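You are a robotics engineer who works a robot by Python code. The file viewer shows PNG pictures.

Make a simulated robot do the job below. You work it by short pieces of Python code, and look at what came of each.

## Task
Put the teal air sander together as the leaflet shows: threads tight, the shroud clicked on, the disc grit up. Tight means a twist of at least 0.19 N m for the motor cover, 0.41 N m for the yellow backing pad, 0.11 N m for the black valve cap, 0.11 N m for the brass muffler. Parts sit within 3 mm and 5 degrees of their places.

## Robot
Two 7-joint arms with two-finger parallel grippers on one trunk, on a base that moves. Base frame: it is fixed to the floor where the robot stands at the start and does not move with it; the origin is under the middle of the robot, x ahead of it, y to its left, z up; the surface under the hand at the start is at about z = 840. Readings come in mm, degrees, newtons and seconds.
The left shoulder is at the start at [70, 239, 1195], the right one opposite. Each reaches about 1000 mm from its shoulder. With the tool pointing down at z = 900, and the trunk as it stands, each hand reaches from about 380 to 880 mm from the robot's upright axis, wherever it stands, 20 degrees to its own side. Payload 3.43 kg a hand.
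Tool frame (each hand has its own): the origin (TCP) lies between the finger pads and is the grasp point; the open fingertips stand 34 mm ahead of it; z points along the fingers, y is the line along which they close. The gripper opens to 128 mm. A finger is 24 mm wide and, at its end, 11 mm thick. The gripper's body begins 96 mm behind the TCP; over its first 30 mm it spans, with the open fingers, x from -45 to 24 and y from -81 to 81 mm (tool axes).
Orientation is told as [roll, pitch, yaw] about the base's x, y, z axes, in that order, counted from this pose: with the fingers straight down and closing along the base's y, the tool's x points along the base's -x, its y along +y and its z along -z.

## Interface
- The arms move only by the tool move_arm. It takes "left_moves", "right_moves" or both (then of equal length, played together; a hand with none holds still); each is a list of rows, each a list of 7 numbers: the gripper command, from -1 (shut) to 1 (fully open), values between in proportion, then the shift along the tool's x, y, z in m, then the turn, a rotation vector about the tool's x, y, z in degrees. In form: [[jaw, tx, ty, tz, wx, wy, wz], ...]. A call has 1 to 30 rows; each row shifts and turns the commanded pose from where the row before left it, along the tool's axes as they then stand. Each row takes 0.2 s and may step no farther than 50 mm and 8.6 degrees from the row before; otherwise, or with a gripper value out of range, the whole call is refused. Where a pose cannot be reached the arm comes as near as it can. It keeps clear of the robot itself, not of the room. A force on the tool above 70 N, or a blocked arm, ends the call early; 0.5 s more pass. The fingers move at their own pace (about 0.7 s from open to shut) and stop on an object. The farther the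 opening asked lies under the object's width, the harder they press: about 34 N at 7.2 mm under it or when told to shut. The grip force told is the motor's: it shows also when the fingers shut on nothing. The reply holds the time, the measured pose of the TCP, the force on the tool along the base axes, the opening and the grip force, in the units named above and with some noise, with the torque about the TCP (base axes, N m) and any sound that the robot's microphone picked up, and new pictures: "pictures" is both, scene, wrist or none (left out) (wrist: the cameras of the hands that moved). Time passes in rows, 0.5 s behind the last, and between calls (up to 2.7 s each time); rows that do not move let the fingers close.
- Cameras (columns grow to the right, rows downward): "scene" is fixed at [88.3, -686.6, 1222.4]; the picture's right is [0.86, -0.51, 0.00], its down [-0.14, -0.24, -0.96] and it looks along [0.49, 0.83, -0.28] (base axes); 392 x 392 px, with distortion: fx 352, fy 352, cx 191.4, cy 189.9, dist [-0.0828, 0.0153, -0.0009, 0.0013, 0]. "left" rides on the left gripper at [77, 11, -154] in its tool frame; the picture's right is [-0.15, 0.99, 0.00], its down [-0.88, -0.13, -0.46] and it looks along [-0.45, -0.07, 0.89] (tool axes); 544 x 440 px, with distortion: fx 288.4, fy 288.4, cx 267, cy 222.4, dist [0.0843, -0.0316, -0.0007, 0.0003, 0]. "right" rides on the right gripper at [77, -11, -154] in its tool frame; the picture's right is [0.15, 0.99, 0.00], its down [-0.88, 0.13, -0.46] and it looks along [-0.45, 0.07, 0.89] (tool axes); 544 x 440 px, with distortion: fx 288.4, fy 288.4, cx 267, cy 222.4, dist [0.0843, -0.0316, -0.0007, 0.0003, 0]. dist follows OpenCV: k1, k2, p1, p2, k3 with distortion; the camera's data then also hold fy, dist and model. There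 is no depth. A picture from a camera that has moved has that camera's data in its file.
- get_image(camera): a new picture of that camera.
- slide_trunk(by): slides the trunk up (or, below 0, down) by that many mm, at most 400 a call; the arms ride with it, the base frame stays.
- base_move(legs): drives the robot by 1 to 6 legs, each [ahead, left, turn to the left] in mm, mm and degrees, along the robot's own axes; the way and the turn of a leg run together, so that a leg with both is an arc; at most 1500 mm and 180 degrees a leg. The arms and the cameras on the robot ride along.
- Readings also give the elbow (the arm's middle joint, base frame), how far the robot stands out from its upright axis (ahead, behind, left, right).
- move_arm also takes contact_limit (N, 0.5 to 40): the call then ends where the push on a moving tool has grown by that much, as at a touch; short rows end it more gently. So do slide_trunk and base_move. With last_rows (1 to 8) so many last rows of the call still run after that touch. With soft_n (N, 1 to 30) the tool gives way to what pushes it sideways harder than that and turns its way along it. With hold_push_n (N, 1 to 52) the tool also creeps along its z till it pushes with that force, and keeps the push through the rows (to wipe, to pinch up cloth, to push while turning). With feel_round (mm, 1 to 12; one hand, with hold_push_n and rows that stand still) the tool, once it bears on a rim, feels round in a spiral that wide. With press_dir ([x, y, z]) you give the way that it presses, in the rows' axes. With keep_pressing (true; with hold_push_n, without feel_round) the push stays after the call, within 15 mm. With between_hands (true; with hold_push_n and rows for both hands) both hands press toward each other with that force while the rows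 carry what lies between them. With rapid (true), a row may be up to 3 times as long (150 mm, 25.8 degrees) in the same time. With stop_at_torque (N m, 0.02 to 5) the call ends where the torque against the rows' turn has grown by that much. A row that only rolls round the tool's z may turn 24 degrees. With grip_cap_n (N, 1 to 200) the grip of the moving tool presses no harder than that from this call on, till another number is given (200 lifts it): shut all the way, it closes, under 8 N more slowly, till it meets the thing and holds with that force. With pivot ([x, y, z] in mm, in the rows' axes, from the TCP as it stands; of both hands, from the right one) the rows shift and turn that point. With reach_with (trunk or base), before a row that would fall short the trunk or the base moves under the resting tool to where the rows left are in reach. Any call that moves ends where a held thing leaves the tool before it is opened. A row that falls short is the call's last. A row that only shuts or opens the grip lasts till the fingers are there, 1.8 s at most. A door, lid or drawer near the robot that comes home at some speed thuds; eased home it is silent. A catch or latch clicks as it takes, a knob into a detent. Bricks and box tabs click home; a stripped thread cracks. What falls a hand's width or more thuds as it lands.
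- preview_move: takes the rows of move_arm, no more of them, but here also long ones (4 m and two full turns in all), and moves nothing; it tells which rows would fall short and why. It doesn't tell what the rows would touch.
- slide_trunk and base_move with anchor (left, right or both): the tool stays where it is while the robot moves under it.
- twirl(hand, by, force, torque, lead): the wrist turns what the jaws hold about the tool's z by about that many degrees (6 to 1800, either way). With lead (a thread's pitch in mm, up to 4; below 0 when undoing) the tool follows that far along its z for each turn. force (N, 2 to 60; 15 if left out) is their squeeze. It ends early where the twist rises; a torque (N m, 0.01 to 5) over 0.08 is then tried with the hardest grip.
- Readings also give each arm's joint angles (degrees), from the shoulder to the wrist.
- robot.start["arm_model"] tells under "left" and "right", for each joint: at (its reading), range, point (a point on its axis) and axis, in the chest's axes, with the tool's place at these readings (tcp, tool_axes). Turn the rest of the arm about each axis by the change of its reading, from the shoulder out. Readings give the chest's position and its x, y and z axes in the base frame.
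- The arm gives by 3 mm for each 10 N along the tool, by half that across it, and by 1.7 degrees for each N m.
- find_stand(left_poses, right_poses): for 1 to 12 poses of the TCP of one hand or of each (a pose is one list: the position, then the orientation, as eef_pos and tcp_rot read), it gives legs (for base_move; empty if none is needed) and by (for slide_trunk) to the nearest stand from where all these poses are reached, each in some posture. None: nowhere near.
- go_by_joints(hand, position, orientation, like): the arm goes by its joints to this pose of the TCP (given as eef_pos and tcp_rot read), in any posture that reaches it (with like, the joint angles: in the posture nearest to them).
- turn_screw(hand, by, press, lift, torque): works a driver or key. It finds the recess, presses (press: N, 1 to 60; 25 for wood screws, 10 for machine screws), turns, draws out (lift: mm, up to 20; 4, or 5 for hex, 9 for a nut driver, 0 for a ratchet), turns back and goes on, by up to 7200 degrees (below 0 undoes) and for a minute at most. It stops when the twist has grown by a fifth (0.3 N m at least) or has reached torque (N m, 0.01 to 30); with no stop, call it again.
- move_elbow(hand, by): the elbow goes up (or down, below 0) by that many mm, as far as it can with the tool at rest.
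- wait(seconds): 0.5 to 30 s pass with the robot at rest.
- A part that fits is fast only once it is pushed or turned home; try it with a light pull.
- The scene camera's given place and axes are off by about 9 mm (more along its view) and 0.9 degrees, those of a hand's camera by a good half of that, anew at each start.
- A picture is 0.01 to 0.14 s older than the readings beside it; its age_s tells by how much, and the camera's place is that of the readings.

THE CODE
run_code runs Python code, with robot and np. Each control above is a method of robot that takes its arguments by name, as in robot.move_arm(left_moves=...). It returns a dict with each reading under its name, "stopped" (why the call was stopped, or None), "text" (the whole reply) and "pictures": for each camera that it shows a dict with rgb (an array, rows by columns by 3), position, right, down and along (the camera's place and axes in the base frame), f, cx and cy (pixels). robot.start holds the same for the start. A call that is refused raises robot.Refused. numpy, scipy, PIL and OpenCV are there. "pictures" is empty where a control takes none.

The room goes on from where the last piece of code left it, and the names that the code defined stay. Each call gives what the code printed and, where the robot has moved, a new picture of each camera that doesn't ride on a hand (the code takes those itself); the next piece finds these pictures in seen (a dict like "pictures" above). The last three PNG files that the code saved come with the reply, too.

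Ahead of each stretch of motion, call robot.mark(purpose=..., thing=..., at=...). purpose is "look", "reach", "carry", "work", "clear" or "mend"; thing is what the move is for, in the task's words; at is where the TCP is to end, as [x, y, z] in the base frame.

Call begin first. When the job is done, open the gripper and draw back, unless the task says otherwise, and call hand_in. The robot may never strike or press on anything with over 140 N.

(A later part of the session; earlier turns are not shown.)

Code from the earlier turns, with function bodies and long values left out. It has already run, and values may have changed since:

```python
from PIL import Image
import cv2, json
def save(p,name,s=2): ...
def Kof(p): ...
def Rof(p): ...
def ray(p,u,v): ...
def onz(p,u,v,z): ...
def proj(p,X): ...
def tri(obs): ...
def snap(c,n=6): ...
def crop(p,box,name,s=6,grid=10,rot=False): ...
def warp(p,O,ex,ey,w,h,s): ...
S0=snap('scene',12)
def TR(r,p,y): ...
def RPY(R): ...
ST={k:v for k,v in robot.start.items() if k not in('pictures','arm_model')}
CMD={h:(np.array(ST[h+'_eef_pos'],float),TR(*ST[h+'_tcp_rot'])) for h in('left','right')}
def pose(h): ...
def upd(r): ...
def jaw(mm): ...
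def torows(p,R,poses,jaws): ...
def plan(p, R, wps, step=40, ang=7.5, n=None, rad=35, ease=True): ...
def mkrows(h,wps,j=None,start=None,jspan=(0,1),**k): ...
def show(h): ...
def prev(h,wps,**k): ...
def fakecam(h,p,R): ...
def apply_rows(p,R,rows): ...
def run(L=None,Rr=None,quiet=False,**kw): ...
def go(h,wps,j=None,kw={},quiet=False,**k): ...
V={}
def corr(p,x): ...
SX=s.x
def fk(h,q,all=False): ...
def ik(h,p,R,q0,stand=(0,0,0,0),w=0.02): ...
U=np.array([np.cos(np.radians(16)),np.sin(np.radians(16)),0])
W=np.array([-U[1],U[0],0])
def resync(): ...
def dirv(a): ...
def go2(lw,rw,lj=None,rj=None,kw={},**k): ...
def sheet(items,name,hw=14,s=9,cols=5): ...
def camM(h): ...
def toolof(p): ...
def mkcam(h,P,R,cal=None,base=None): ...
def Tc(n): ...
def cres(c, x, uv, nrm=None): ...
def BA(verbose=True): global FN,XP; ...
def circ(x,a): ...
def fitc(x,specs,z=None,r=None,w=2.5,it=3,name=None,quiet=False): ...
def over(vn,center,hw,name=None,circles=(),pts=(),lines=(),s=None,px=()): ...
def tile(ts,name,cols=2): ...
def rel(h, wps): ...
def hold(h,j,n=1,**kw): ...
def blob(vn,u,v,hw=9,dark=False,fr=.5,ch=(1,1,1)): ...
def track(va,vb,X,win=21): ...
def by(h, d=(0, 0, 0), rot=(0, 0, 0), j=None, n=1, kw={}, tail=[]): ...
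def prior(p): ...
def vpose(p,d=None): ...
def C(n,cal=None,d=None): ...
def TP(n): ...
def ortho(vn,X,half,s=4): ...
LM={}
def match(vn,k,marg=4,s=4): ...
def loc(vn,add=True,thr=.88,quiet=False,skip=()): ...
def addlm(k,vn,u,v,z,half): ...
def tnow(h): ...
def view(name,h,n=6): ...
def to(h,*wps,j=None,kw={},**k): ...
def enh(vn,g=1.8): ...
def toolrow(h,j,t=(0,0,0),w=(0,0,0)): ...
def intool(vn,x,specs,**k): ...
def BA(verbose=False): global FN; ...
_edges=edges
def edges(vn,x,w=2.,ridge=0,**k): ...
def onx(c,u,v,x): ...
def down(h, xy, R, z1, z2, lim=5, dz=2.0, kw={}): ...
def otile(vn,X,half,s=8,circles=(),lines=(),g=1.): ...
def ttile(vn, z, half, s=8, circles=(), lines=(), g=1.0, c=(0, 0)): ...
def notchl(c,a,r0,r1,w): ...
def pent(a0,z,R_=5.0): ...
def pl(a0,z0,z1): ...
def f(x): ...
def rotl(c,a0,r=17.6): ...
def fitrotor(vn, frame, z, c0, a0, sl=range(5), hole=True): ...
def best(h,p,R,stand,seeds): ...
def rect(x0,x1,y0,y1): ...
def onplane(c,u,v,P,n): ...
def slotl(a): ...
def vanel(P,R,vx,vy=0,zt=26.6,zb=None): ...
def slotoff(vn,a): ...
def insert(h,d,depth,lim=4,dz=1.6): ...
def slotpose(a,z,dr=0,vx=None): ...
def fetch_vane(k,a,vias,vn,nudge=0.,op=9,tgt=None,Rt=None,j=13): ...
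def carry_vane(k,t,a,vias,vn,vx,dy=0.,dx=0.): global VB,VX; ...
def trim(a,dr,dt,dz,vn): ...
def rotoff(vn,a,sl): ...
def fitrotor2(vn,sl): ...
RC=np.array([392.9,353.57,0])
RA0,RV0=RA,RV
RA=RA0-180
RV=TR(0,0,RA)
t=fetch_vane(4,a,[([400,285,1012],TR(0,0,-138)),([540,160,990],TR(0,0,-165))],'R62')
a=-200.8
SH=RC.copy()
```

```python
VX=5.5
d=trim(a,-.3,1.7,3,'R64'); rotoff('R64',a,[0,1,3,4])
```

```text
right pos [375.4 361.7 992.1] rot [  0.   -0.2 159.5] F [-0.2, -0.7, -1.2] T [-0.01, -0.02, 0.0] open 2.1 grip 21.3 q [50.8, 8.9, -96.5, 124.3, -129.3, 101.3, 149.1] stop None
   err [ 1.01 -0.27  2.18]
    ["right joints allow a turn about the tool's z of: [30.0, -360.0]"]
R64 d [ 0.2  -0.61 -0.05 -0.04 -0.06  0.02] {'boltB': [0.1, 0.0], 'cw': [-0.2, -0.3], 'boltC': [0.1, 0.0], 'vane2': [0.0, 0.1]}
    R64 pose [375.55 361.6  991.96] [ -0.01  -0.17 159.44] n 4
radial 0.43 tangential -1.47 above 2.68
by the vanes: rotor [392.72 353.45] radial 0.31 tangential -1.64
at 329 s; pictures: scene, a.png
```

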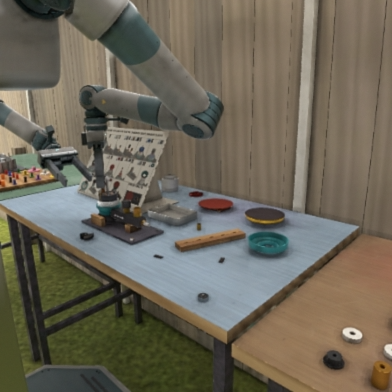

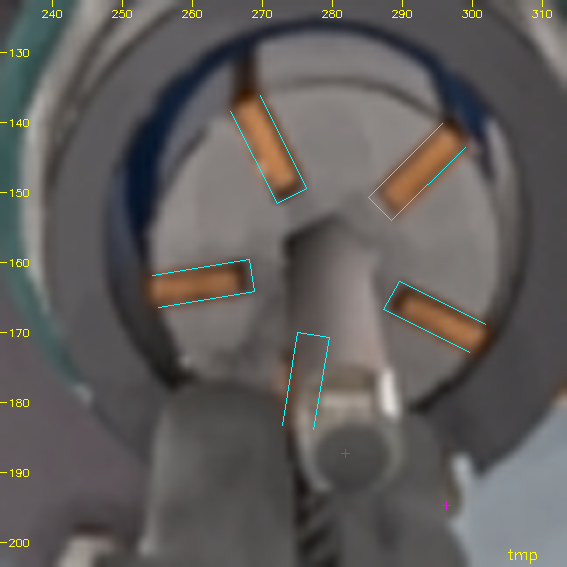

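```python
d=trim(a,-.2,1.55,1,'R65'); rotoff('R65',a,[0,1,3,4])
```

```text
right pos [373.9 360.2 989.9] rot [  0.   -0.2 159.5] F [0.6, 0.4, -0.4] T [0.01, 0.0, -0.01] open 2.1 grip 20.8 q [50.6, 9.1, -96.6, 124.5, -129.5, 101.2, 149.2] stop None
   err [-0.13 -0.25  0.98]
    ["right joints allow a turn about the tool's z of: [30.0, -360.0]"]
R65 d [ 0.46 -0.32  0.66 -0.   -0.05  0.01] {'boltB': [0.0, 0.0], 'cw': [0.1, -0.1], 'boltC': [-0.2, -0.1], 'vane2': [0.1, 0.1]}
    R65 pose [374.85 360.23 990.75] [  0.    -0.19 159.43] n 4
radial 0.60 tangential 0.07 above 1.47
by the vanes: rotor [392.76 353.57] radial 0.47 tangential 0.02
at 330 s; pictures: scene, a.png
```

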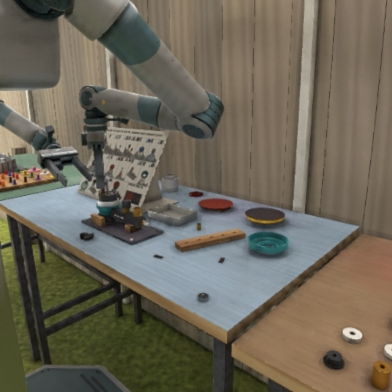

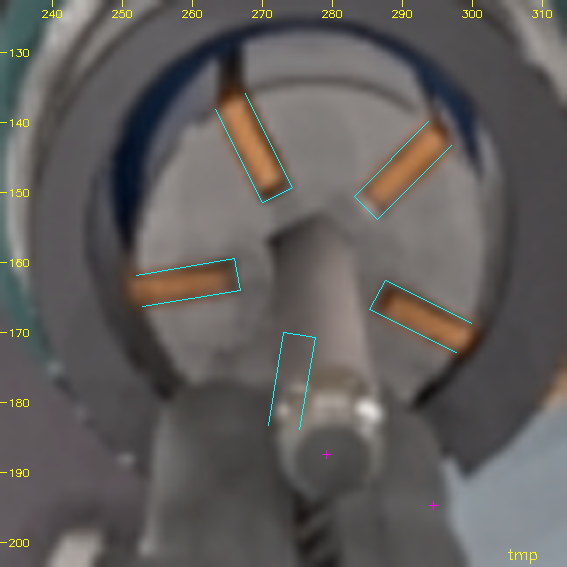

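```python
r=insert('right',-.6*dirv(a),9.6)
view('R66','right'); P,R=loc('R66',thr=.85); d=slotoff('R66',a); rotoff('R66',a,[0,1,3,4])
```

```text
right pos [375.7 359.9 980.6] rot [  0.   -0.2 159.5] F [-0.7, -0.2, -0.1] T [-0.05, 0.03, 0.01] open 2.1 grip 21.2 q [50.1, 9.3, -97.2, 123.4, -130.5, 100.3, 148.4] stop None
   err [ 1.11 -0.33  1.28]
    ["right joints allow a turn about the tool's z of: [40.0, -360.0]"]
R66 d [-0.24 -0.4   0.9  -0.05 -0.01 -0.02] {'boltB': [0.2, 0.0], 'cw': [-0.2, -0.0], 'boltC': [-0.0, 0.1]}
    R66 pose [375.39 360.21 981.31] [  0.07  -0.26 159.42] n 3
radial 0.16 tangential -0.05 above -7.98
by the vanes: rotor [392.78 353.44] radial 0.09 tangential -0.21
at 332 s; pictures: scene
```

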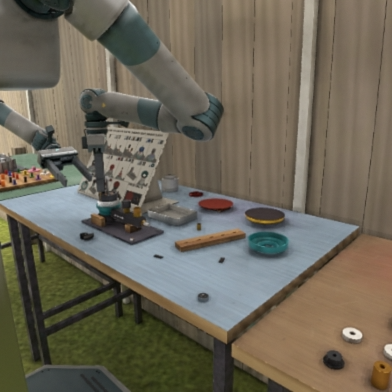

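```python
uvw=lambda X: np.round([np.array(X)@U,np.array(X)@W,np.array(X)[2]])
def tri2(obs):
    A=np.zeros((2,2));b=np.zeros(2)
    for vn,u,v in obs:
        c=C(vn); d=ray(c,u,v)[:2]; d/=np.linalg.norm(d); M=np.eye(2)-np.outer(d,d); A+=M; b+=M@c['position'][:2]
    return np.r_[np.linalg.solve(A,b),0]
# the post: its left and right edges in R1 and R2
print('post',uvw(tri2([('R1',319,229),('R2',219,155)])),uvw(tri2([('R1',332,228),('R2',234,157)])))
print('gap',uvw(tri2([('R1',255.5,260),('R2',189,175)])),uvw(tri2([('R1',306,255),('R2',246.5,200)])),uvw(tri2([('R1',345,240),('R2',312,200)])))
for uv in((150,316),(180,334),(210,352)): print('foot',uvw(onz(corr(S0,SX),*uv,0)))
print('table edge',uvw(onz(C('R2'),544,189,840)),uvw(XP['corner']))
print('L3 post',uvw(tri2([('L2',392,90),('L3',280,112)])))
RD=tri([(C('R1'),484.3,184.5),(C('R2'),385.8,143.9)])[0]; print(RD)
xrd=fitc([789.5,481,849,28.8],{v:dict(ch=[-1,1,1],arc='far') for v in('R1','R2')},z=849,w=2)
tile([otile(v,xrd[:3],36,s=8,circles=[xrd],g=1.5) for v in('R1','R2')],'a.png')
```

```text
post [ 987. -170.    0.] [ 993. -131.    0.]
gap [1317. -428.    0.] [1926. -129.    0.] [ 126. -426.    0.]
foot [1005.  699.    0.]
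foot [1009.  462.    0.]
foot [1012.  256.    0.]
table edge [960. 682. 840.] [ 968. -365.  841.]
L3 post [1003.  946.    0.]
[788.78 476.95 856.98]
 [790.3  481.09 849.    28.56] rms {'R1': (24, 0.1), 'R2': (24, 0.2)}
at 332 s; pictures: a.png
```

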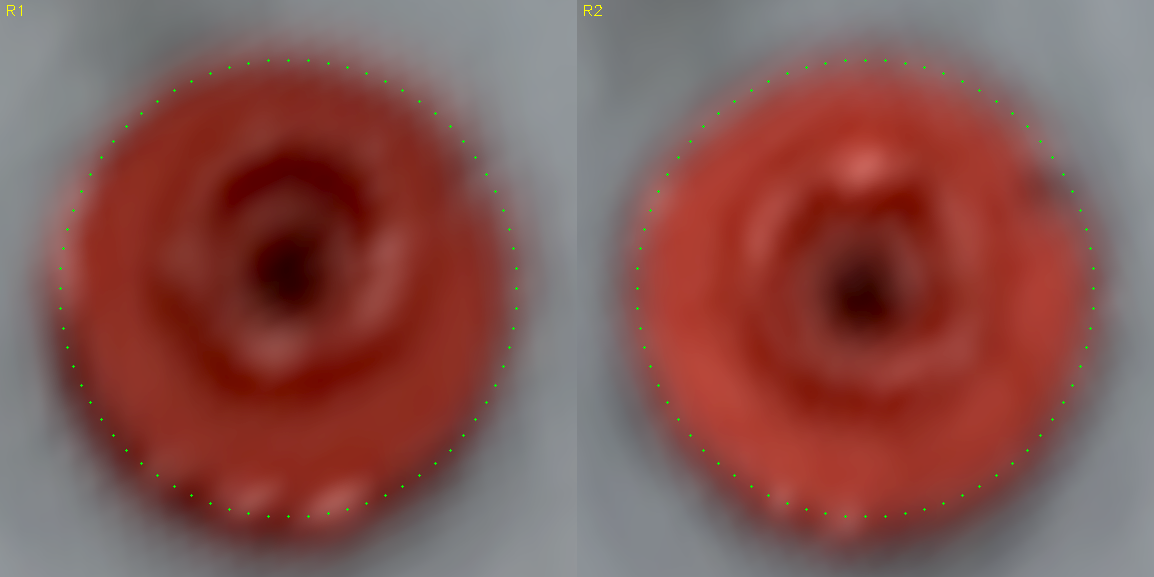

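```python
robot.mark(purpose='reach',thing='red end plate',at=[790,481,878])
fetch_vane(0,a,[([360,335,1050],TR(0,0,-195)),([480,260,1085],TR(0,0,-165))],'R67',tgt=np.array([690,250,1110.]),Rt=TR(0,0,-125),j=60)
tile([over(enh('LR67',1.3),SH+[0,0,940],30)],'a.png',1); del V['tmp']; save(V['R67'],'b.png')
print(ik('left',*pose('left'),np.array(ST['left_joint angles']),(110,241,15,128)))
print(ik('right',[790,481,877],TR(0,0,-106),np.array(ST['right_joint angles']),(110,241,15,128)))
```

```text
14 every row is in reach
right pos [ 688.9  248.8 1108.9] rot [   0.1    0.2 -125.3] F [0.4, -0.2, 0.3] T [0.03, 0.0, 0.0] open 59.9 grip 0.0 q [80.7, 34.7, -94.6, 107.1, -100.5, 82.8, 33.8] stop None
   err [-0.3  -1.22  0.89]
    ["right joints allow a turn about the tool's z of: [140.0, -200.0]"]
R67 d [ 0.66 -0.15  0.07 -0.04 -0.01 -0.04] {'boltB': [0.1, 0.2], 'cw': [-0.1, 0.0], 'boltC': [0.1, -0.2]}
    R67 pose [ 690.05  248.6  1108.65] [   0.11    0.08 -125.39] n 3
(array([ 15.,  80., -65., 136., 127., -24.,  87.]), np.float64(0.0), array([  49.,  902., 1228.]))
(array([ 73.,  -6., -94.,  40., -99.,  76., -11.]), np.float64(0.0), array([ 611.,  208., 1201.]))
at 335 s; pictures: scene, a.png, b.png
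```

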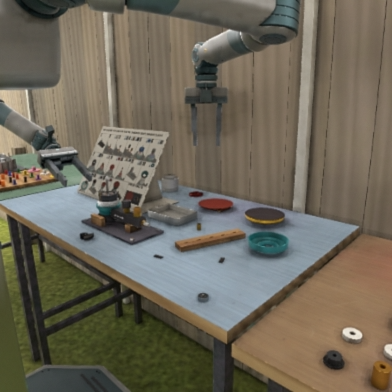

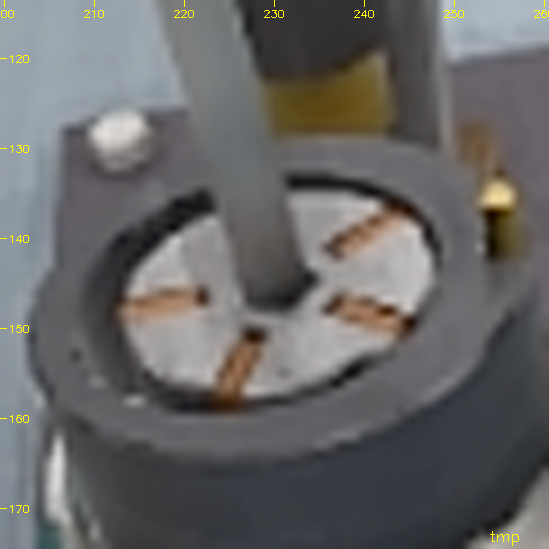

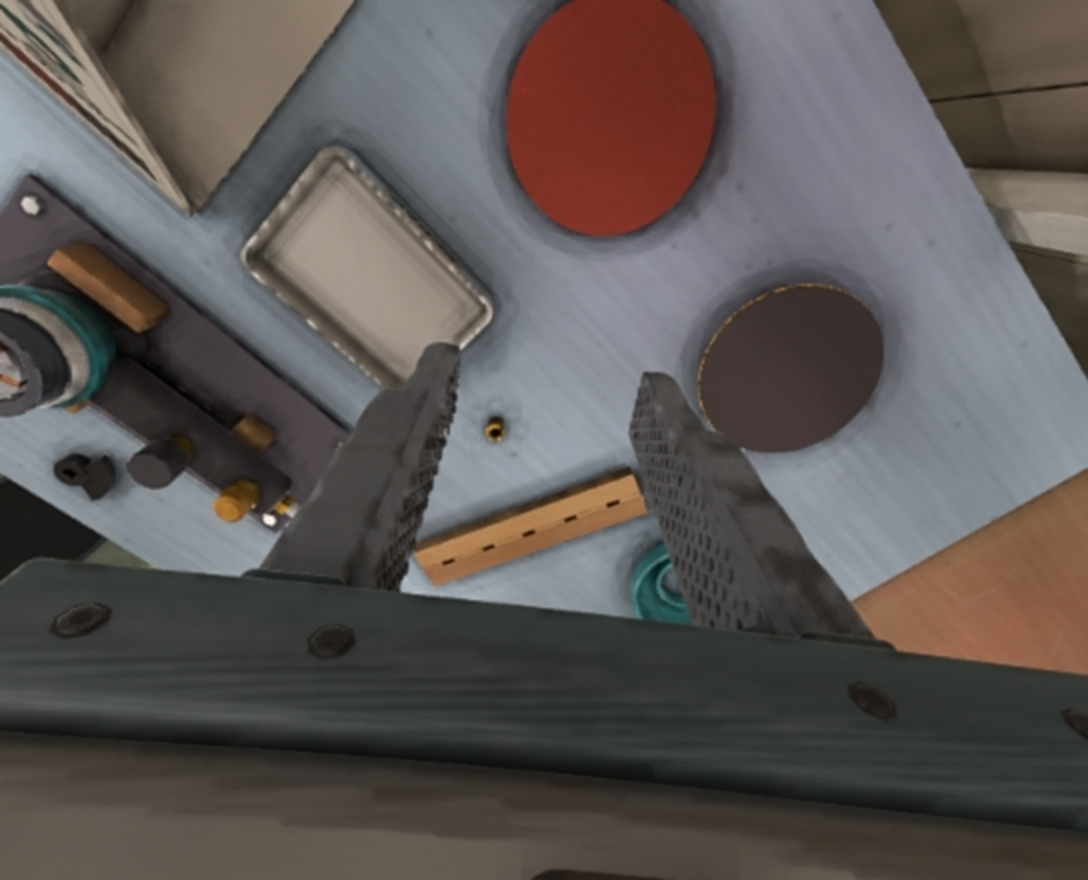

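```python
r=upd(robot.slide_trunk(by=-130,anchor='left')); resync(); show('left'); show('right'); print(r['stopped'],ST['right_elbow'],ST['left_elbow'],ST['chest position'])
view('R68','right'); loc('R68',add=False)
wps=[([815,340,950],TR(0,0,-113)),([792,470,935],TR(0,0,-106)),([790.3,481,905],TR(0,0,-106))]
prev('right',wps,step=36,rad=30)
def armsim(h,wps,**k):
    q=np.array(ST[h+'_joint angles']); st=(*ST['robot x, y, heading'],ST['chest position'][2]-1195.6); out=[]
    edge=np.array([np.array([647,421,1104.])+t*np.array([-119,401,3.]) for t in np.linspace(0,1,30)]+[np.array([647,421,1104.])+t*np.array([-145,-41,-260.]) for t in np.linspace(0,1,15)])
    for p,R in plan(*CMD[h],wps,**k)[0]:
        q,e_,el=ik(h,p,R,q,st); wr=p-236*R[:,2]; seg=el+np.linspace(0,1,30)[:,None]*(wr-el)
        d=np.linalg.norm(seg[:,None]-edge[None],axis=2).min()
        body=np.array([p+R@np.array(t) for t in([24,81,-96],[24,-81,-96],[-45,81,-96],[-45,-81,-96],[105,30,-150],[105,-35,-150])])
        print(p.round(),q,e_,el,'forearm axis to leaflet',round(d),'hand to leaflet',round(np.linalg.norm(body[:,None]-edge[None],axis=2).min()),'max u',round((body@U).max()))
armsim('right',wps+[([790.3,481,877],TR(0,0,-106))],step=36,rad=30)
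```

```text
left pos [321.6 484.7 979.4] rot [  0.9  66.2 105.8] F [-0.4, -0.5, -0.7] T [-0.02, 0.02, -0.03] open 77.4 grip 0.2 q [18.3, 79.2, -67.6, 136.5, 126.0, -23.9, 88.1] stop None
right pos [689.7 249.9 979.7] rot [   0.1    0.1 -125.3] F [-0.9, -0.6, 1.5] T [0.02, 0.02, 0.02] open 59.9 grip 0.1 q [81.1, 34.6, -95.1, 107.1, -100.4, 82.4, 33.9] stop None
None [644.1, -86.6, 1267.4] [48.7, 906.4, 1226.8] [109.7, 244.6, 1326.5]
    R68 pose [689.6  249.73 979.43] [   0.09    0.04 -125.34] n 0
10 rows
every row is in reach
[705. 261. 976.] [  81.   32.  -95.  103. -100.   82.   31.] 0.0 [ 655.  -70. 1264.] forearm axis to leaflet 202 hand to leaflet 93 max u 849
[733. 281. 969.] [ 81.  29. -95.  96. -99.  81.  24.] 0.0 [ 659.  -44. 1261.] forearm axis to leaflet 193 hand to leaflet 87 max u 879
[761. 301. 963.] [ 80.  25. -95.  87. -98.  81.  17.] 0.0 [ 663.  -17. 1258.] forearm axis to leaflet 191 hand to leaflet 90 max u 909
[789. 321. 956.] [ 80.  21. -95.  79. -98.  80.   9.] 0.0 [ 664.   13. 1254.] forearm axis to leaflet 194 hand to leaflet 104 max u 939
[808. 345. 950.] [ 80.  16. -95.  70. -97.  80.   3.] 0.0 [ 663.   46. 1250.] forearm axis to leaflet 197 hand to leaflet 114 max u 961
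[809. 376. 946.] [ 79.  12. -95.  65. -97.  80.   0.] 0.0 [ 660.   80. 1247.] forearm axis to leaflet 184 hand to leaflet 106 max u 968
[803. 411. 942.] [ 79.   7. -95.  60. -97.  80.  -2.] 0.0 [ 653.  114. 1243.] forearm axis to leaflet 166 hand to leaflet 91 max u 970
[796. 445. 938.] [ 78.   2. -95.  54. -97.  79.  -5.] 0.0 [ 643.  151. 1239.] forearm axis to leaflet 149 hand to leaflet 87 max u 971
[792. 473. 926.] [ 77.  -3. -95.  47. -97.  79.  -8.] 0.0 [ 629.  185. 1232.] forearm axis to leaflet 129 hand to leaflet 95 max u 973
[790. 481. 893.] [ 74.  -6. -95.  41. -97.  76. -11.] 0.0 [ 615.  204. 1213.] forearm axis to leaflet 105 hand to leaflet 114 max u 974
[790. 481. 877.] [ 73.  -7. -96.  39. -98.  75. -12.] 0.0 [ 610.  210. 1204.] forearm axis to leaflet 97 hand to leaflet 121 max u 974
at 338 s; pictures: scene
```

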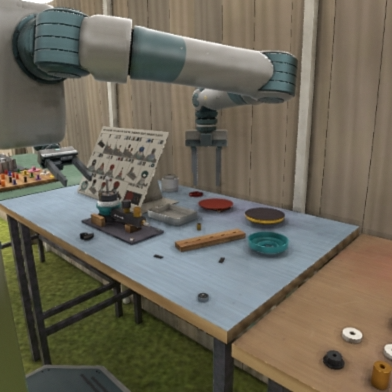

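```python
r=to('right',*wps,j=jaw(76),step=36,rad=30); print(ST['right_elbow'])
view('R69','right'); P,R=TP('R69'); save(V['R69'],'b.png')
x1=fitc([790.3,481,847.5,28.8],{'R69':dict(ch=[-1,1,1],arc='far')},z=847.5,w=4)
tile([otile('R69',x1[:3],38,s=11,circles=[x1],g=1.5)],'a.png',1)
```

```text
["right joints allow a turn about the tool's z of: [180.0, -160.0]"]
right pos [790.4 480.9 904.9] rot [   0.2    0.3 -105.8] F [0.3, -0.4, -0.7] T [0.0, 0.02, 0.01] open 75.7 grip 0.0 q [75.8, -3.5, -94.5, 45.1, -97.8, 77.0, -9.1] stop None
   miss [-0.32  0.13 -0.42]
[615.9, 191.2, 1219.2]
 [790.41 484.15 847.5   28.92] rms {'R69': (24, 0.15)}
at 341 s; pictures: scene, b.png, a.png
```

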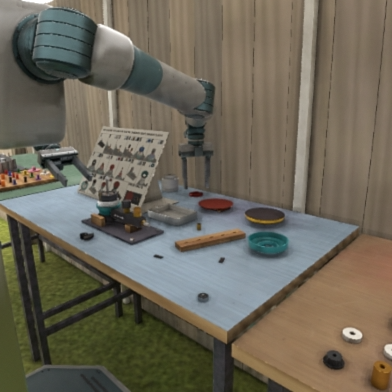

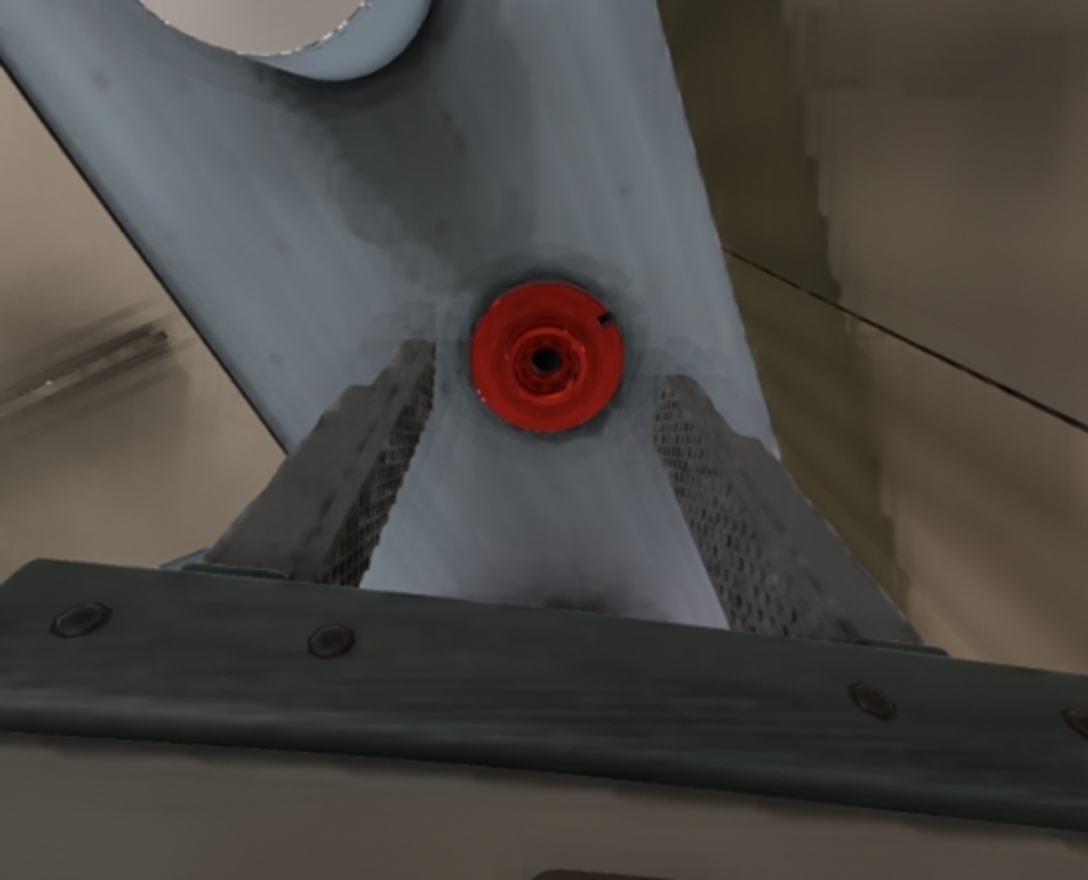

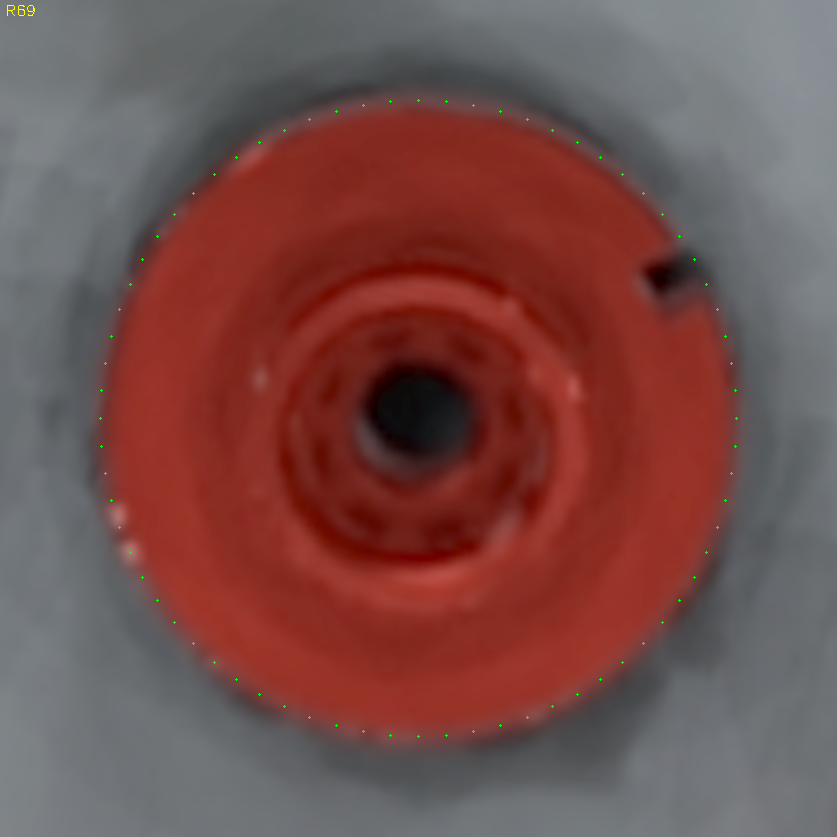

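```python
import inspect
show('right'); show('left')
```

```text
right pos [790.4 480.9 904.9] rot [   0.2    0.3 -105.8] F [0.3, -0.4, -0.7] T [0.0, 0.02, 0.01] open 75.7 grip 0.0 q [75.8, -3.5, -94.5, 45.1, -97.8, 77.0, -9.1] stop None
left pos [321.6 484.6 979. ] rot [  0.9  66.3 105.8] F [0.2, -0.6, 0.7] T [0.0, 0.04, 0.0] open 77.4 grip 0.0 q [18.4, 79.1, -67.8, 136.6, 125.6, -23.8, 88.5] stop None
at 341 s; pictures: none, as the robot has not moved
```

```python
view('R70','right'); V['R70']['d']=V['R69']['d'].copy() if 'd' in V['R69'] else V['R70'].get('d')
print(V['R69'].get('d'), TP('R69'),TP('R70'), tnow('right'))
Image.fromarray(cv2.resize(V['R70']['rgb'],None,fx=2,fy=2,interpolation=cv2.INTER_CUBIC)).save('a.png')
t=otile('R70',[790.4,484,847.5],45,s=8,circles=[[790.4,484,847.5,28.9]],lines=[notchl([790.4,484],28.7,24,29,5)])
Image.fromarray(t).save('b.png')
```

```text
[0. 0. 0. 0. 0. 0.] (array([789.98, 481.13, 904.58]), array([[ 0.27,  0.96,  0.  ],
       [ 0.96, -0.27,  0.  ],
       [ 0.  ,  0.  , -1.  ]])) (array([789.98, 481.13, 904.58]), array([[ 0.27,  0.96,  0.  ],
       [ 0.96, -0.27,  0.  ],
       [ 0.  ,  0.  , -1.  ]])) (array([789.98, 481.13, 904.58]), array([[ 0.27,  0.96,  0.  ],
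       [ 0.96, -0.27,  0.  ],
       [ 0.  ,  0.  , -1.  ]]))
at 341 s; pictures: a.png, b.png
```

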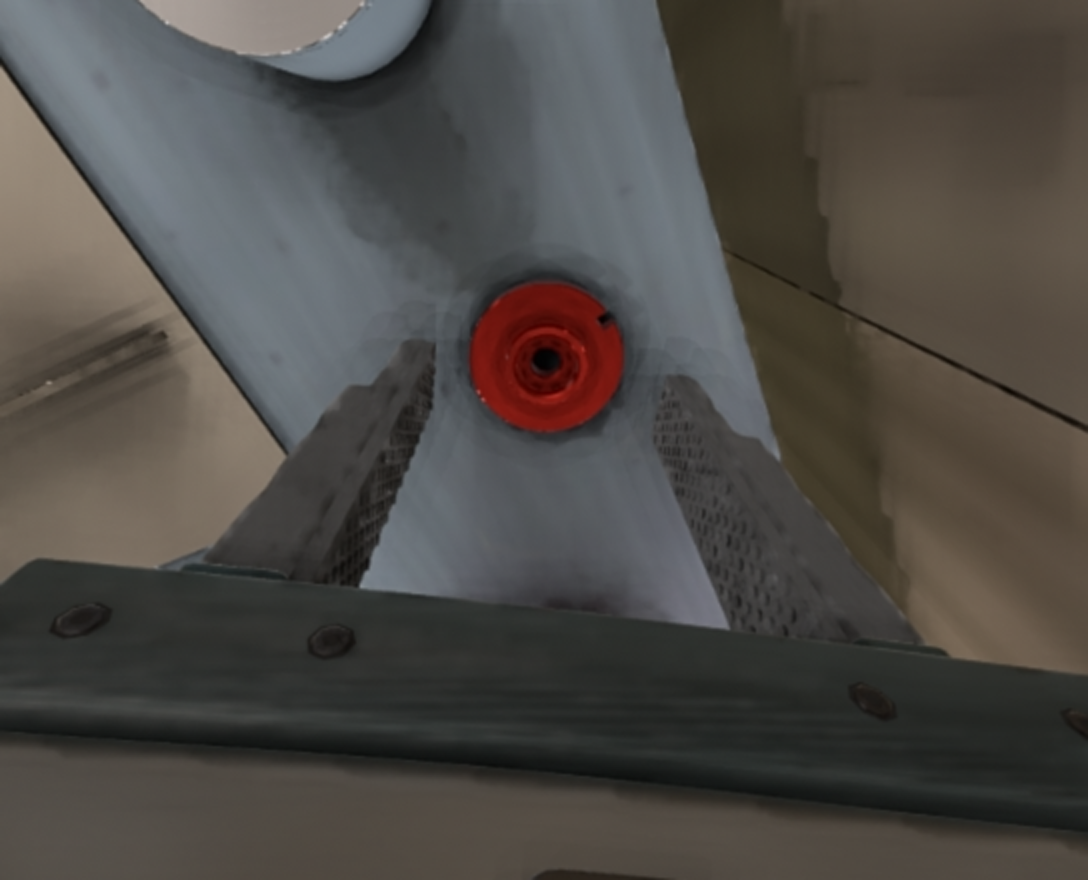

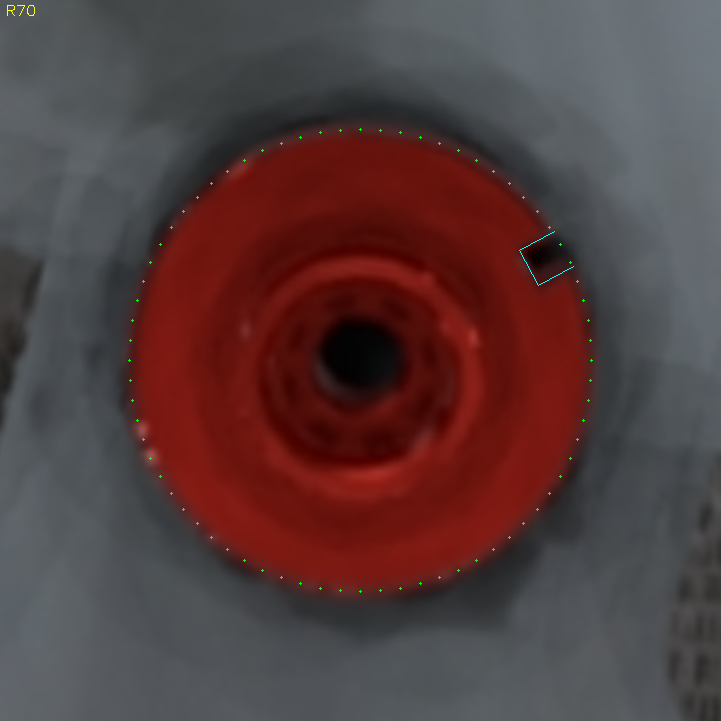

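```python
robot.mark(purpose='reach',thing='red end plate',at=[790.4,484,877])
R=TR(0,0,-106)
to('right',([790.4,484.0,877.3],R),j=jaw(68),step=14,kw=dict(contact_limit=8))
view('R71','right'); P,Rt=TP('R71'); print(P,RPY(Rt))
x,t=intool('R71',[790.4,484,847.5,28.9],dict(ch=[1,-1,0],pol=None) if False else dict(ch=[1,-1,0]),r=28.9); print(x,t)
Image.fromarray(cv2.resize(V['R71']['rgb'],None,fx=2,fy=2,interpolation=cv2.INTER_CUBIC)).save('a.png')
```

```text
["right joints allow a turn about the tool's z of: [180.0, -160.0]"]
right pos [790.  483.8 876.5] rot [  -0.2    0.  -105.7] F [-0.5, -0.1, -0.4] T [0.01, 0.02, 0.0] open 68.4 grip 0.0 q [73.6, -6.0, -95.0, 39.1, -98.1, 75.2, -12.3] stop None
   miss [-0.41 -0.06 -0.58]
[789.99 483.94 876.72] [  -0.12   -0.06 -105.77]
[792.06 485.34 849.77  28.9 ] [ 1.94  1.66 26.95]
at 343 s; pictures: scene, a.png
```

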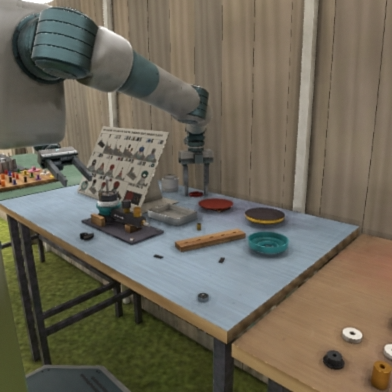

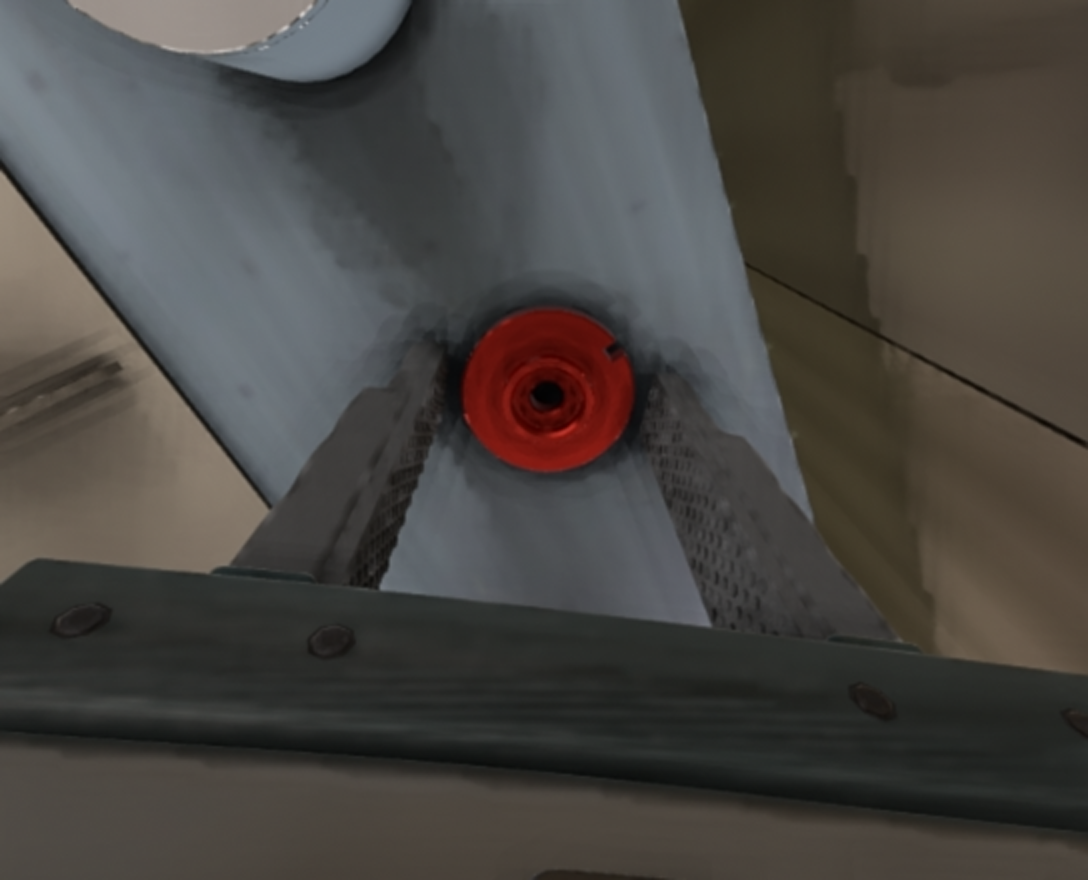

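```python
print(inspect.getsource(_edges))
for z in (846.5,847.5,848.5):
    x,t=intool('R71',[790.8,484.5,z,28.9],dict(ch=[1,-1,0]),z=z); print(x,t)
    x,t=intool('R70',[790.8,484.5,z,28.9],dict(ch=[1,-1,0]),z=z); print('  R70',x,t)
t=ttile('R71',29.2,40,s=9,circles=[[0,0,29]],lines=[[[-40,0],[40,0]],[[0,-40],[0,40]]])
Image.fromarray(t).save('b.png')
```

```text
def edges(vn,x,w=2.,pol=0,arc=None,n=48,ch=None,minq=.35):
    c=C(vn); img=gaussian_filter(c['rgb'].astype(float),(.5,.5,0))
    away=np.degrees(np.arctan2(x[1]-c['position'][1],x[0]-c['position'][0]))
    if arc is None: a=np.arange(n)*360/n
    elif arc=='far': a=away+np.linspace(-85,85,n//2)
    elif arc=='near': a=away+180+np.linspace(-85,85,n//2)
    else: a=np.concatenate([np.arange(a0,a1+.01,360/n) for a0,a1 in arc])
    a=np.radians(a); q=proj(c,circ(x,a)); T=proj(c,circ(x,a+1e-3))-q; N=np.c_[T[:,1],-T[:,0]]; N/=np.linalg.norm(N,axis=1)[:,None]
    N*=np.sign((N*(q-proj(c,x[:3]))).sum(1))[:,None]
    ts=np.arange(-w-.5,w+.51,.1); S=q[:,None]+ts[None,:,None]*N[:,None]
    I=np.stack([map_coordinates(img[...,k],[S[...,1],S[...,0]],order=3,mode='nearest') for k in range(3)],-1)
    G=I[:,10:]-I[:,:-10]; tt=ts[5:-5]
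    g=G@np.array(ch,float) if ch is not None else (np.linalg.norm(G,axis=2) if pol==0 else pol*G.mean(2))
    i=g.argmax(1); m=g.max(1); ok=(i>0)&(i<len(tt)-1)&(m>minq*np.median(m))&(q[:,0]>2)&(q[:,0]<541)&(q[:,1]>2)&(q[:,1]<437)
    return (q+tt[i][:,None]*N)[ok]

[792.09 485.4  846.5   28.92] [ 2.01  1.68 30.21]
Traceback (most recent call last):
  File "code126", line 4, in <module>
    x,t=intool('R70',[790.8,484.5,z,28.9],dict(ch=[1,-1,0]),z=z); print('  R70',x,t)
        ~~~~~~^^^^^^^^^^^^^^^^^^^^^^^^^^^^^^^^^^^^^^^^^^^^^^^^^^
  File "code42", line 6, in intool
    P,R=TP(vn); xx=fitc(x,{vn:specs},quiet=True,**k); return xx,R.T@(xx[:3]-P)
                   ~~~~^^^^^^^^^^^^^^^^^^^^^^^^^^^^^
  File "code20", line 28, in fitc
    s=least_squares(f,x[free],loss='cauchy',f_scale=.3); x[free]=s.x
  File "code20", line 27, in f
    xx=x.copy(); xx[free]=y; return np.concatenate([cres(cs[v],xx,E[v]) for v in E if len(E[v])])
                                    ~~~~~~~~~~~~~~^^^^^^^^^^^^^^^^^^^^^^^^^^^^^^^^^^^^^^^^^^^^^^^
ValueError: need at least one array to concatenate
at 343 s; pictures: none, as the robot has not moved
```

```python
for z in (846.5,847.5,848.5):
    x,t=intool('R71',[790.4,484.0,z,28.9],dict(ch=[-1,1,0]),z=z); print(x,t)
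    x,t=intool('R70',[790.4,484.0,z,28.9],dict(ch=[-1,1,0]),z=z); print('  R70',x,t)
t=ttile('R71',29.2,40,s=9,circles=[[0,0,29]],lines=[[[-40,0],[40,0]],[[0,-40],[0,40]]])
Image.fromarray(t).save('b.png')
```

```text
[789.76 483.51 846.5   28.99] [-0.44 -0.05 30.22]
  R70 [790.39 483.5  846.5   28.95] [ 2.12 -0.38 58.09]
[789.8  483.92 847.5   28.83] [-0.04 -0.12 29.22]
  R70 [790.41 483.83 847.5   28.81] [ 2.44 -0.46 57.09]
[789.83 484.32 848.5   28.67] [ 0.35 -0.21 28.22]
  R70 [790.44 484.17 848.5   28.67] [ 2.78 -0.52 56.09]
at 343 s; pictures: b.png
```

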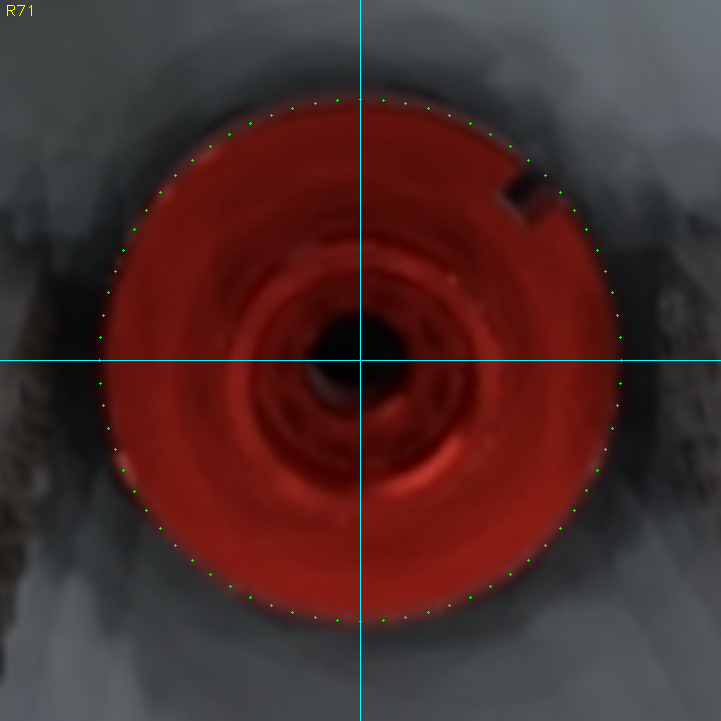

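```python
hold('right',-1,grip_cap_n=22)
view('R72','right')
for z in (846.5,847.5):
    x,t=intool('R72',[790.0,484.0,z,28.9],dict(ch=[-1,1,0]),z=z); print(x,t)
t=ttile('R72',29.2,40,s=9,circles=[[0,0,29]],lines=[[[-40,0],[40,0]],[[0,-40],[0,40]],notchl([0,0],45,23,29,5)])
Image.fromarray(t).save('b.png')
wps=[([792,478,925],TR(0,0,-106)),([805,400,975],TR(0,0,-92)),([760,300,1020],TR(0,0,-60)),([560,270,1060],TR(0,0,0)),([392.9,353.6,1060],TR(0,0,62))]
armsim('right',wps)
prev('right',wps)
```

```text
right pos [790.  483.6 878.2] rot [  -0.2   -0.2 -105.8] F [-0.5, -0.1, -0.1] T [0.02, 0.0, 0.03] open 55.9 grip 19.2 q [73.7, -6.1, -94.9, 39.1, -98.0, 75.5, -12.3] stop None
   err [-0.82 -0.43  0.21]
    ["right joints allow a turn about the tool's z of: [180.0, -160.0]"]
[789.39 483.41 846.5   29.09] [-0.58 -0.3  31.4 ]
[789.45 483.8  847.5   28.93] [-0.19 -0.36 30.4 ]
[791. 481. 899.] [ 75.  -6. -95.  41. -98.  77. -11.] 0.0 [ 616.  204. 1215.] forearm axis to leaflet 108 hand to leaflet 112 max u 975
[794. 467. 931.] [ 77.  -2. -94.  49. -97.  79.  -9.] 0.0 [ 632.  177. 1234.] forearm axis to leaflet 135 hand to leaflet 92 max u 974
[799. 436. 952.] [ 79.   4. -94.  57. -96.  81. -13.] 0.0 [ 648.  139. 1247.] forearm axis to leaflet 161 hand to leaflet 86 max u 972
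[802. 405. 971.] [ 81.   9. -94.  63. -96.  82. -17.] 0.0 [ 658.  104. 1259.] forearm axis to leaflet 183 hand to leaflet 84 max u 967
[796. 380. 984.] [ 82.  13. -94.  70. -95.  82. -22.] 0.0 [ 664.   72. 1267.] forearm axis to leaflet 193 hand to leaflet 74 max u 954
[786. 357. 994.] [ 83.  17. -94.  76. -95.  83. -27.] 0.0 [ 667.   44. 1276.] forearm axis to leaflet 198 hand to leaflet 80 max u 937
[ 776.  335. 1004.] [ 84.  20. -94.  82. -95.  83. -32.] 0.0 [ 668.   17. 1282.] forearm axis to leaflet 206 hand to leaflet 80 max u 921
[ 765.  313. 1014.] [ 85.  24. -94.  87. -94.  84. -37.] 0.0 [ 667.   -8. 1289.] forearm axis to leaflet 217 hand to leaflet 78 max u 909
[ 748.  299. 1022.] [ 85.  26. -94.  92. -94.  84. -42.] 0.0 [ 666.  -26. 1295.] forearm axis to leaflet 221 hand to leaflet 87 max u 893
[ 725.  295. 1027.] [ 86.  28. -94.  98. -94.  85. -45.] 0.0 [ 665.  -36. 1297.] forearm axis to leaflet 217 hand to leaflet 84 max u 871
[ 701.  291. 1032.] [ 86.  29. -94. 103. -94.  85. -48.] 0.0 [ 664.  -43. 1300.] forearm axis to leaflet 216 hand to leaflet 86 max u 847
[ 677.  288. 1037.] [ 87.  29. -94. 107. -94.  85. -52.] 0.0 [ 663.  -49. 1302.] forearm axis to leaflet 217 hand to leaflet 83 max u 821
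[ 653.  284. 1041.] [ 87.  30. -95. 112. -94.  85. -55.] 0.0 [ 663.  -53. 1306.] forearm axis to leaflet 221 hand to leaflet 68 max u 794
[ 629.  280. 1046.] [ 88.  30. -95. 116. -94.  86. -58.] 0.0 [ 662.  -55. 1311.] forearm axis to leaflet 228 hand to leaflet 69 max u 766
[ 605.  277. 1051.] [ 88.  30. -95. 121. -94.  86. -61.] 0.0 [ 662.  -55. 1314.] forearm axis to leaflet 237 hand to leaflet 87 max u 737
[ 581.  273. 1056.] [ 89.  30. -95. 125. -94.  86. -64.] 0.0 [ 663.  -54. 1316.] forearm axis to leaflet 248 hand to leaflet 88 max u 706
[ 558.  274. 1059.] [ 89.  29. -95. 128. -94.  86. -67.] 0.0 [ 664.  -47. 1320.] forearm axis to leaflet 257 hand to leaflet 95 max u 676
[ 538.  281. 1060.] [ 89.  27. -95. 130. -94.  86. -70.] 0.0 [ 667.  -31. 1320.] forearm axis to leaflet 261 hand to leaflet 107 max u 650
[ 518.  291. 1060.] [ 89.  24. -95. 131. -94.  86. -73.] 0.0 [ 669.  -11. 1320.] forearm axis to leaflet 265 hand to leaflet 125 max u 624
[ 499.  301. 1060.] [ 89.  21. -95. 132. -94.  86. -77.] 0.0 [ 670.   10. 1320.] forearm axis to leaflet 271 hand to leaflet 148 max u 617
[ 479.  310. 1060.] [ 89.  19. -95. 133. -94.  86. -80.] 0.0 [ 670.   32. 1319.] forearm axis to leaflet 278 hand to leaflet 173 max u 610
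[ 460.  320. 1060.] [ 89.  15. -95. 134. -94.  86. -83.] 0.0 [ 670.   56. 1319.] forearm axis to leaflet 285 hand to leaflet 178 max u 602
[ 441.  330. 1060.] [ 89.  12. -96. 135. -94.  86. -87.] 0.0 [ 667.   80. 1319.] forearm axis to leaflet 291 hand to leaflet 172 max u 592
[ 421.  339. 1060.] [ 89.   9. -96. 135. -94.  86. -90.] 0.0 [ 663.  105. 1321.] forearm axis to leaflet 294 hand to leaflet 171 max u 582
[ 402.  349. 1060.] [ 89.   5. -96. 135. -94.  86. -94.] 0.0 [ 658.  130. 1321.] forearm axis to leaflet 294 hand to leaflet 174 max u 570
[ 393.  354. 1060.] [ 89.   4. -96. 135. -94.  86. -95.] 0.0 [ 655.  141. 1321.] forearm axis to leaflet 294 hand to leaflet 177 max u 565
26 rows
every row is in reach
at 344 s; pictures: scene, b.png
```

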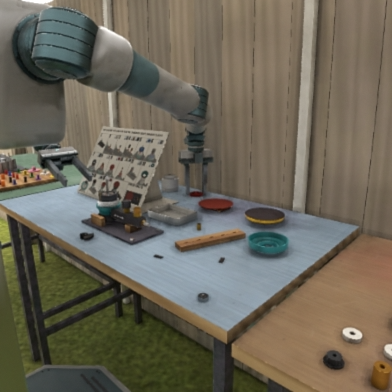

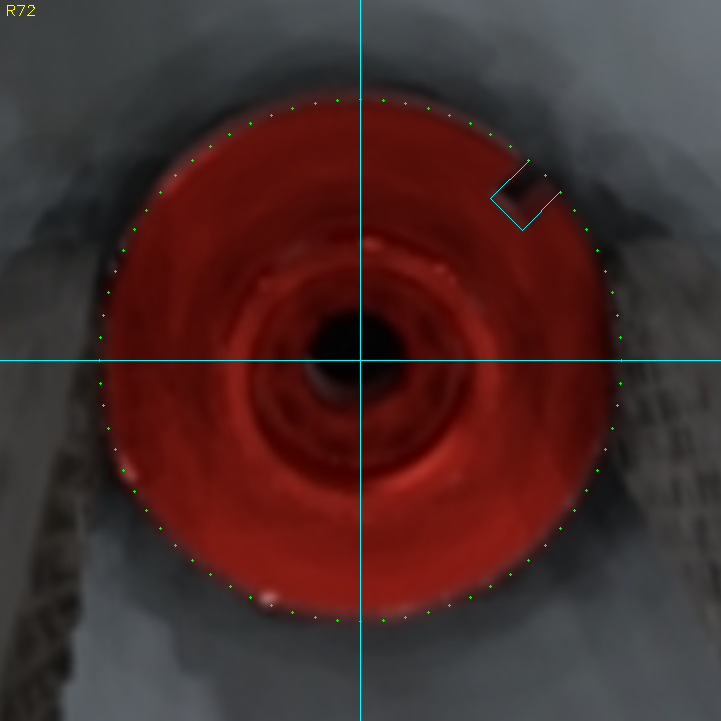

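```python
robot.mark(purpose='carry',thing='red end plate',at=[392.9,353.6,976.5])
wps=[([792,478,925],TR(0,0,-106)),([805,400,975],TR(0,0,-92)),([760,295,1020],TR(0,0,-60)),([560,270,1058],TR(0,0,0)),([400,350,1056],TR(0,0,60)),([392.9,353.6,1040],TR(0,0,62))]
to('right',*wps)
view('R73','right'); view('L41','left')
for k in ('vane1','vane2'): LM.pop(k,None)
loc('R73')
Image.fromarray(cv2.resize(V['R73']['rgb'],None,fx=2,fy=2,interpolation=cv2.INTER_CUBIC)).save('a.png')
Image.fromarray(cv2.resize(V['L41']['rgb'],None,fx=2,fy=2,interpolation=cv2.INTER_CUBIC)).save('b.png')
```

```text
["right joints allow a turn about the tool's z of: [270.0, -70.0]"]
right pos [ 392.6  351.8 1040.2] rot [-0.1 -0.2 62. ] F [0.1, 0.1, 0.1] T [0.0, -0.02, 0.0] open 55.9 grip 19.3 q [87.8, 5.1, -97.6, 136.2, -97.6, 86.3, -95.4] stop None
   miss [-0.59 -1.9   0.  ]
R73 d [ 0.54 -0.08 -0.18 -0.01 -0.02  0.03] {'boltA': [-0.0, 0.1], 'boltD': [-0.0, -0.1]}
    R73 pose [ 392.85  351.62 1039.82] [-0.09 -0.3  61.98] n 2
at 350 s; pictures: scene, a.png, b.png
```

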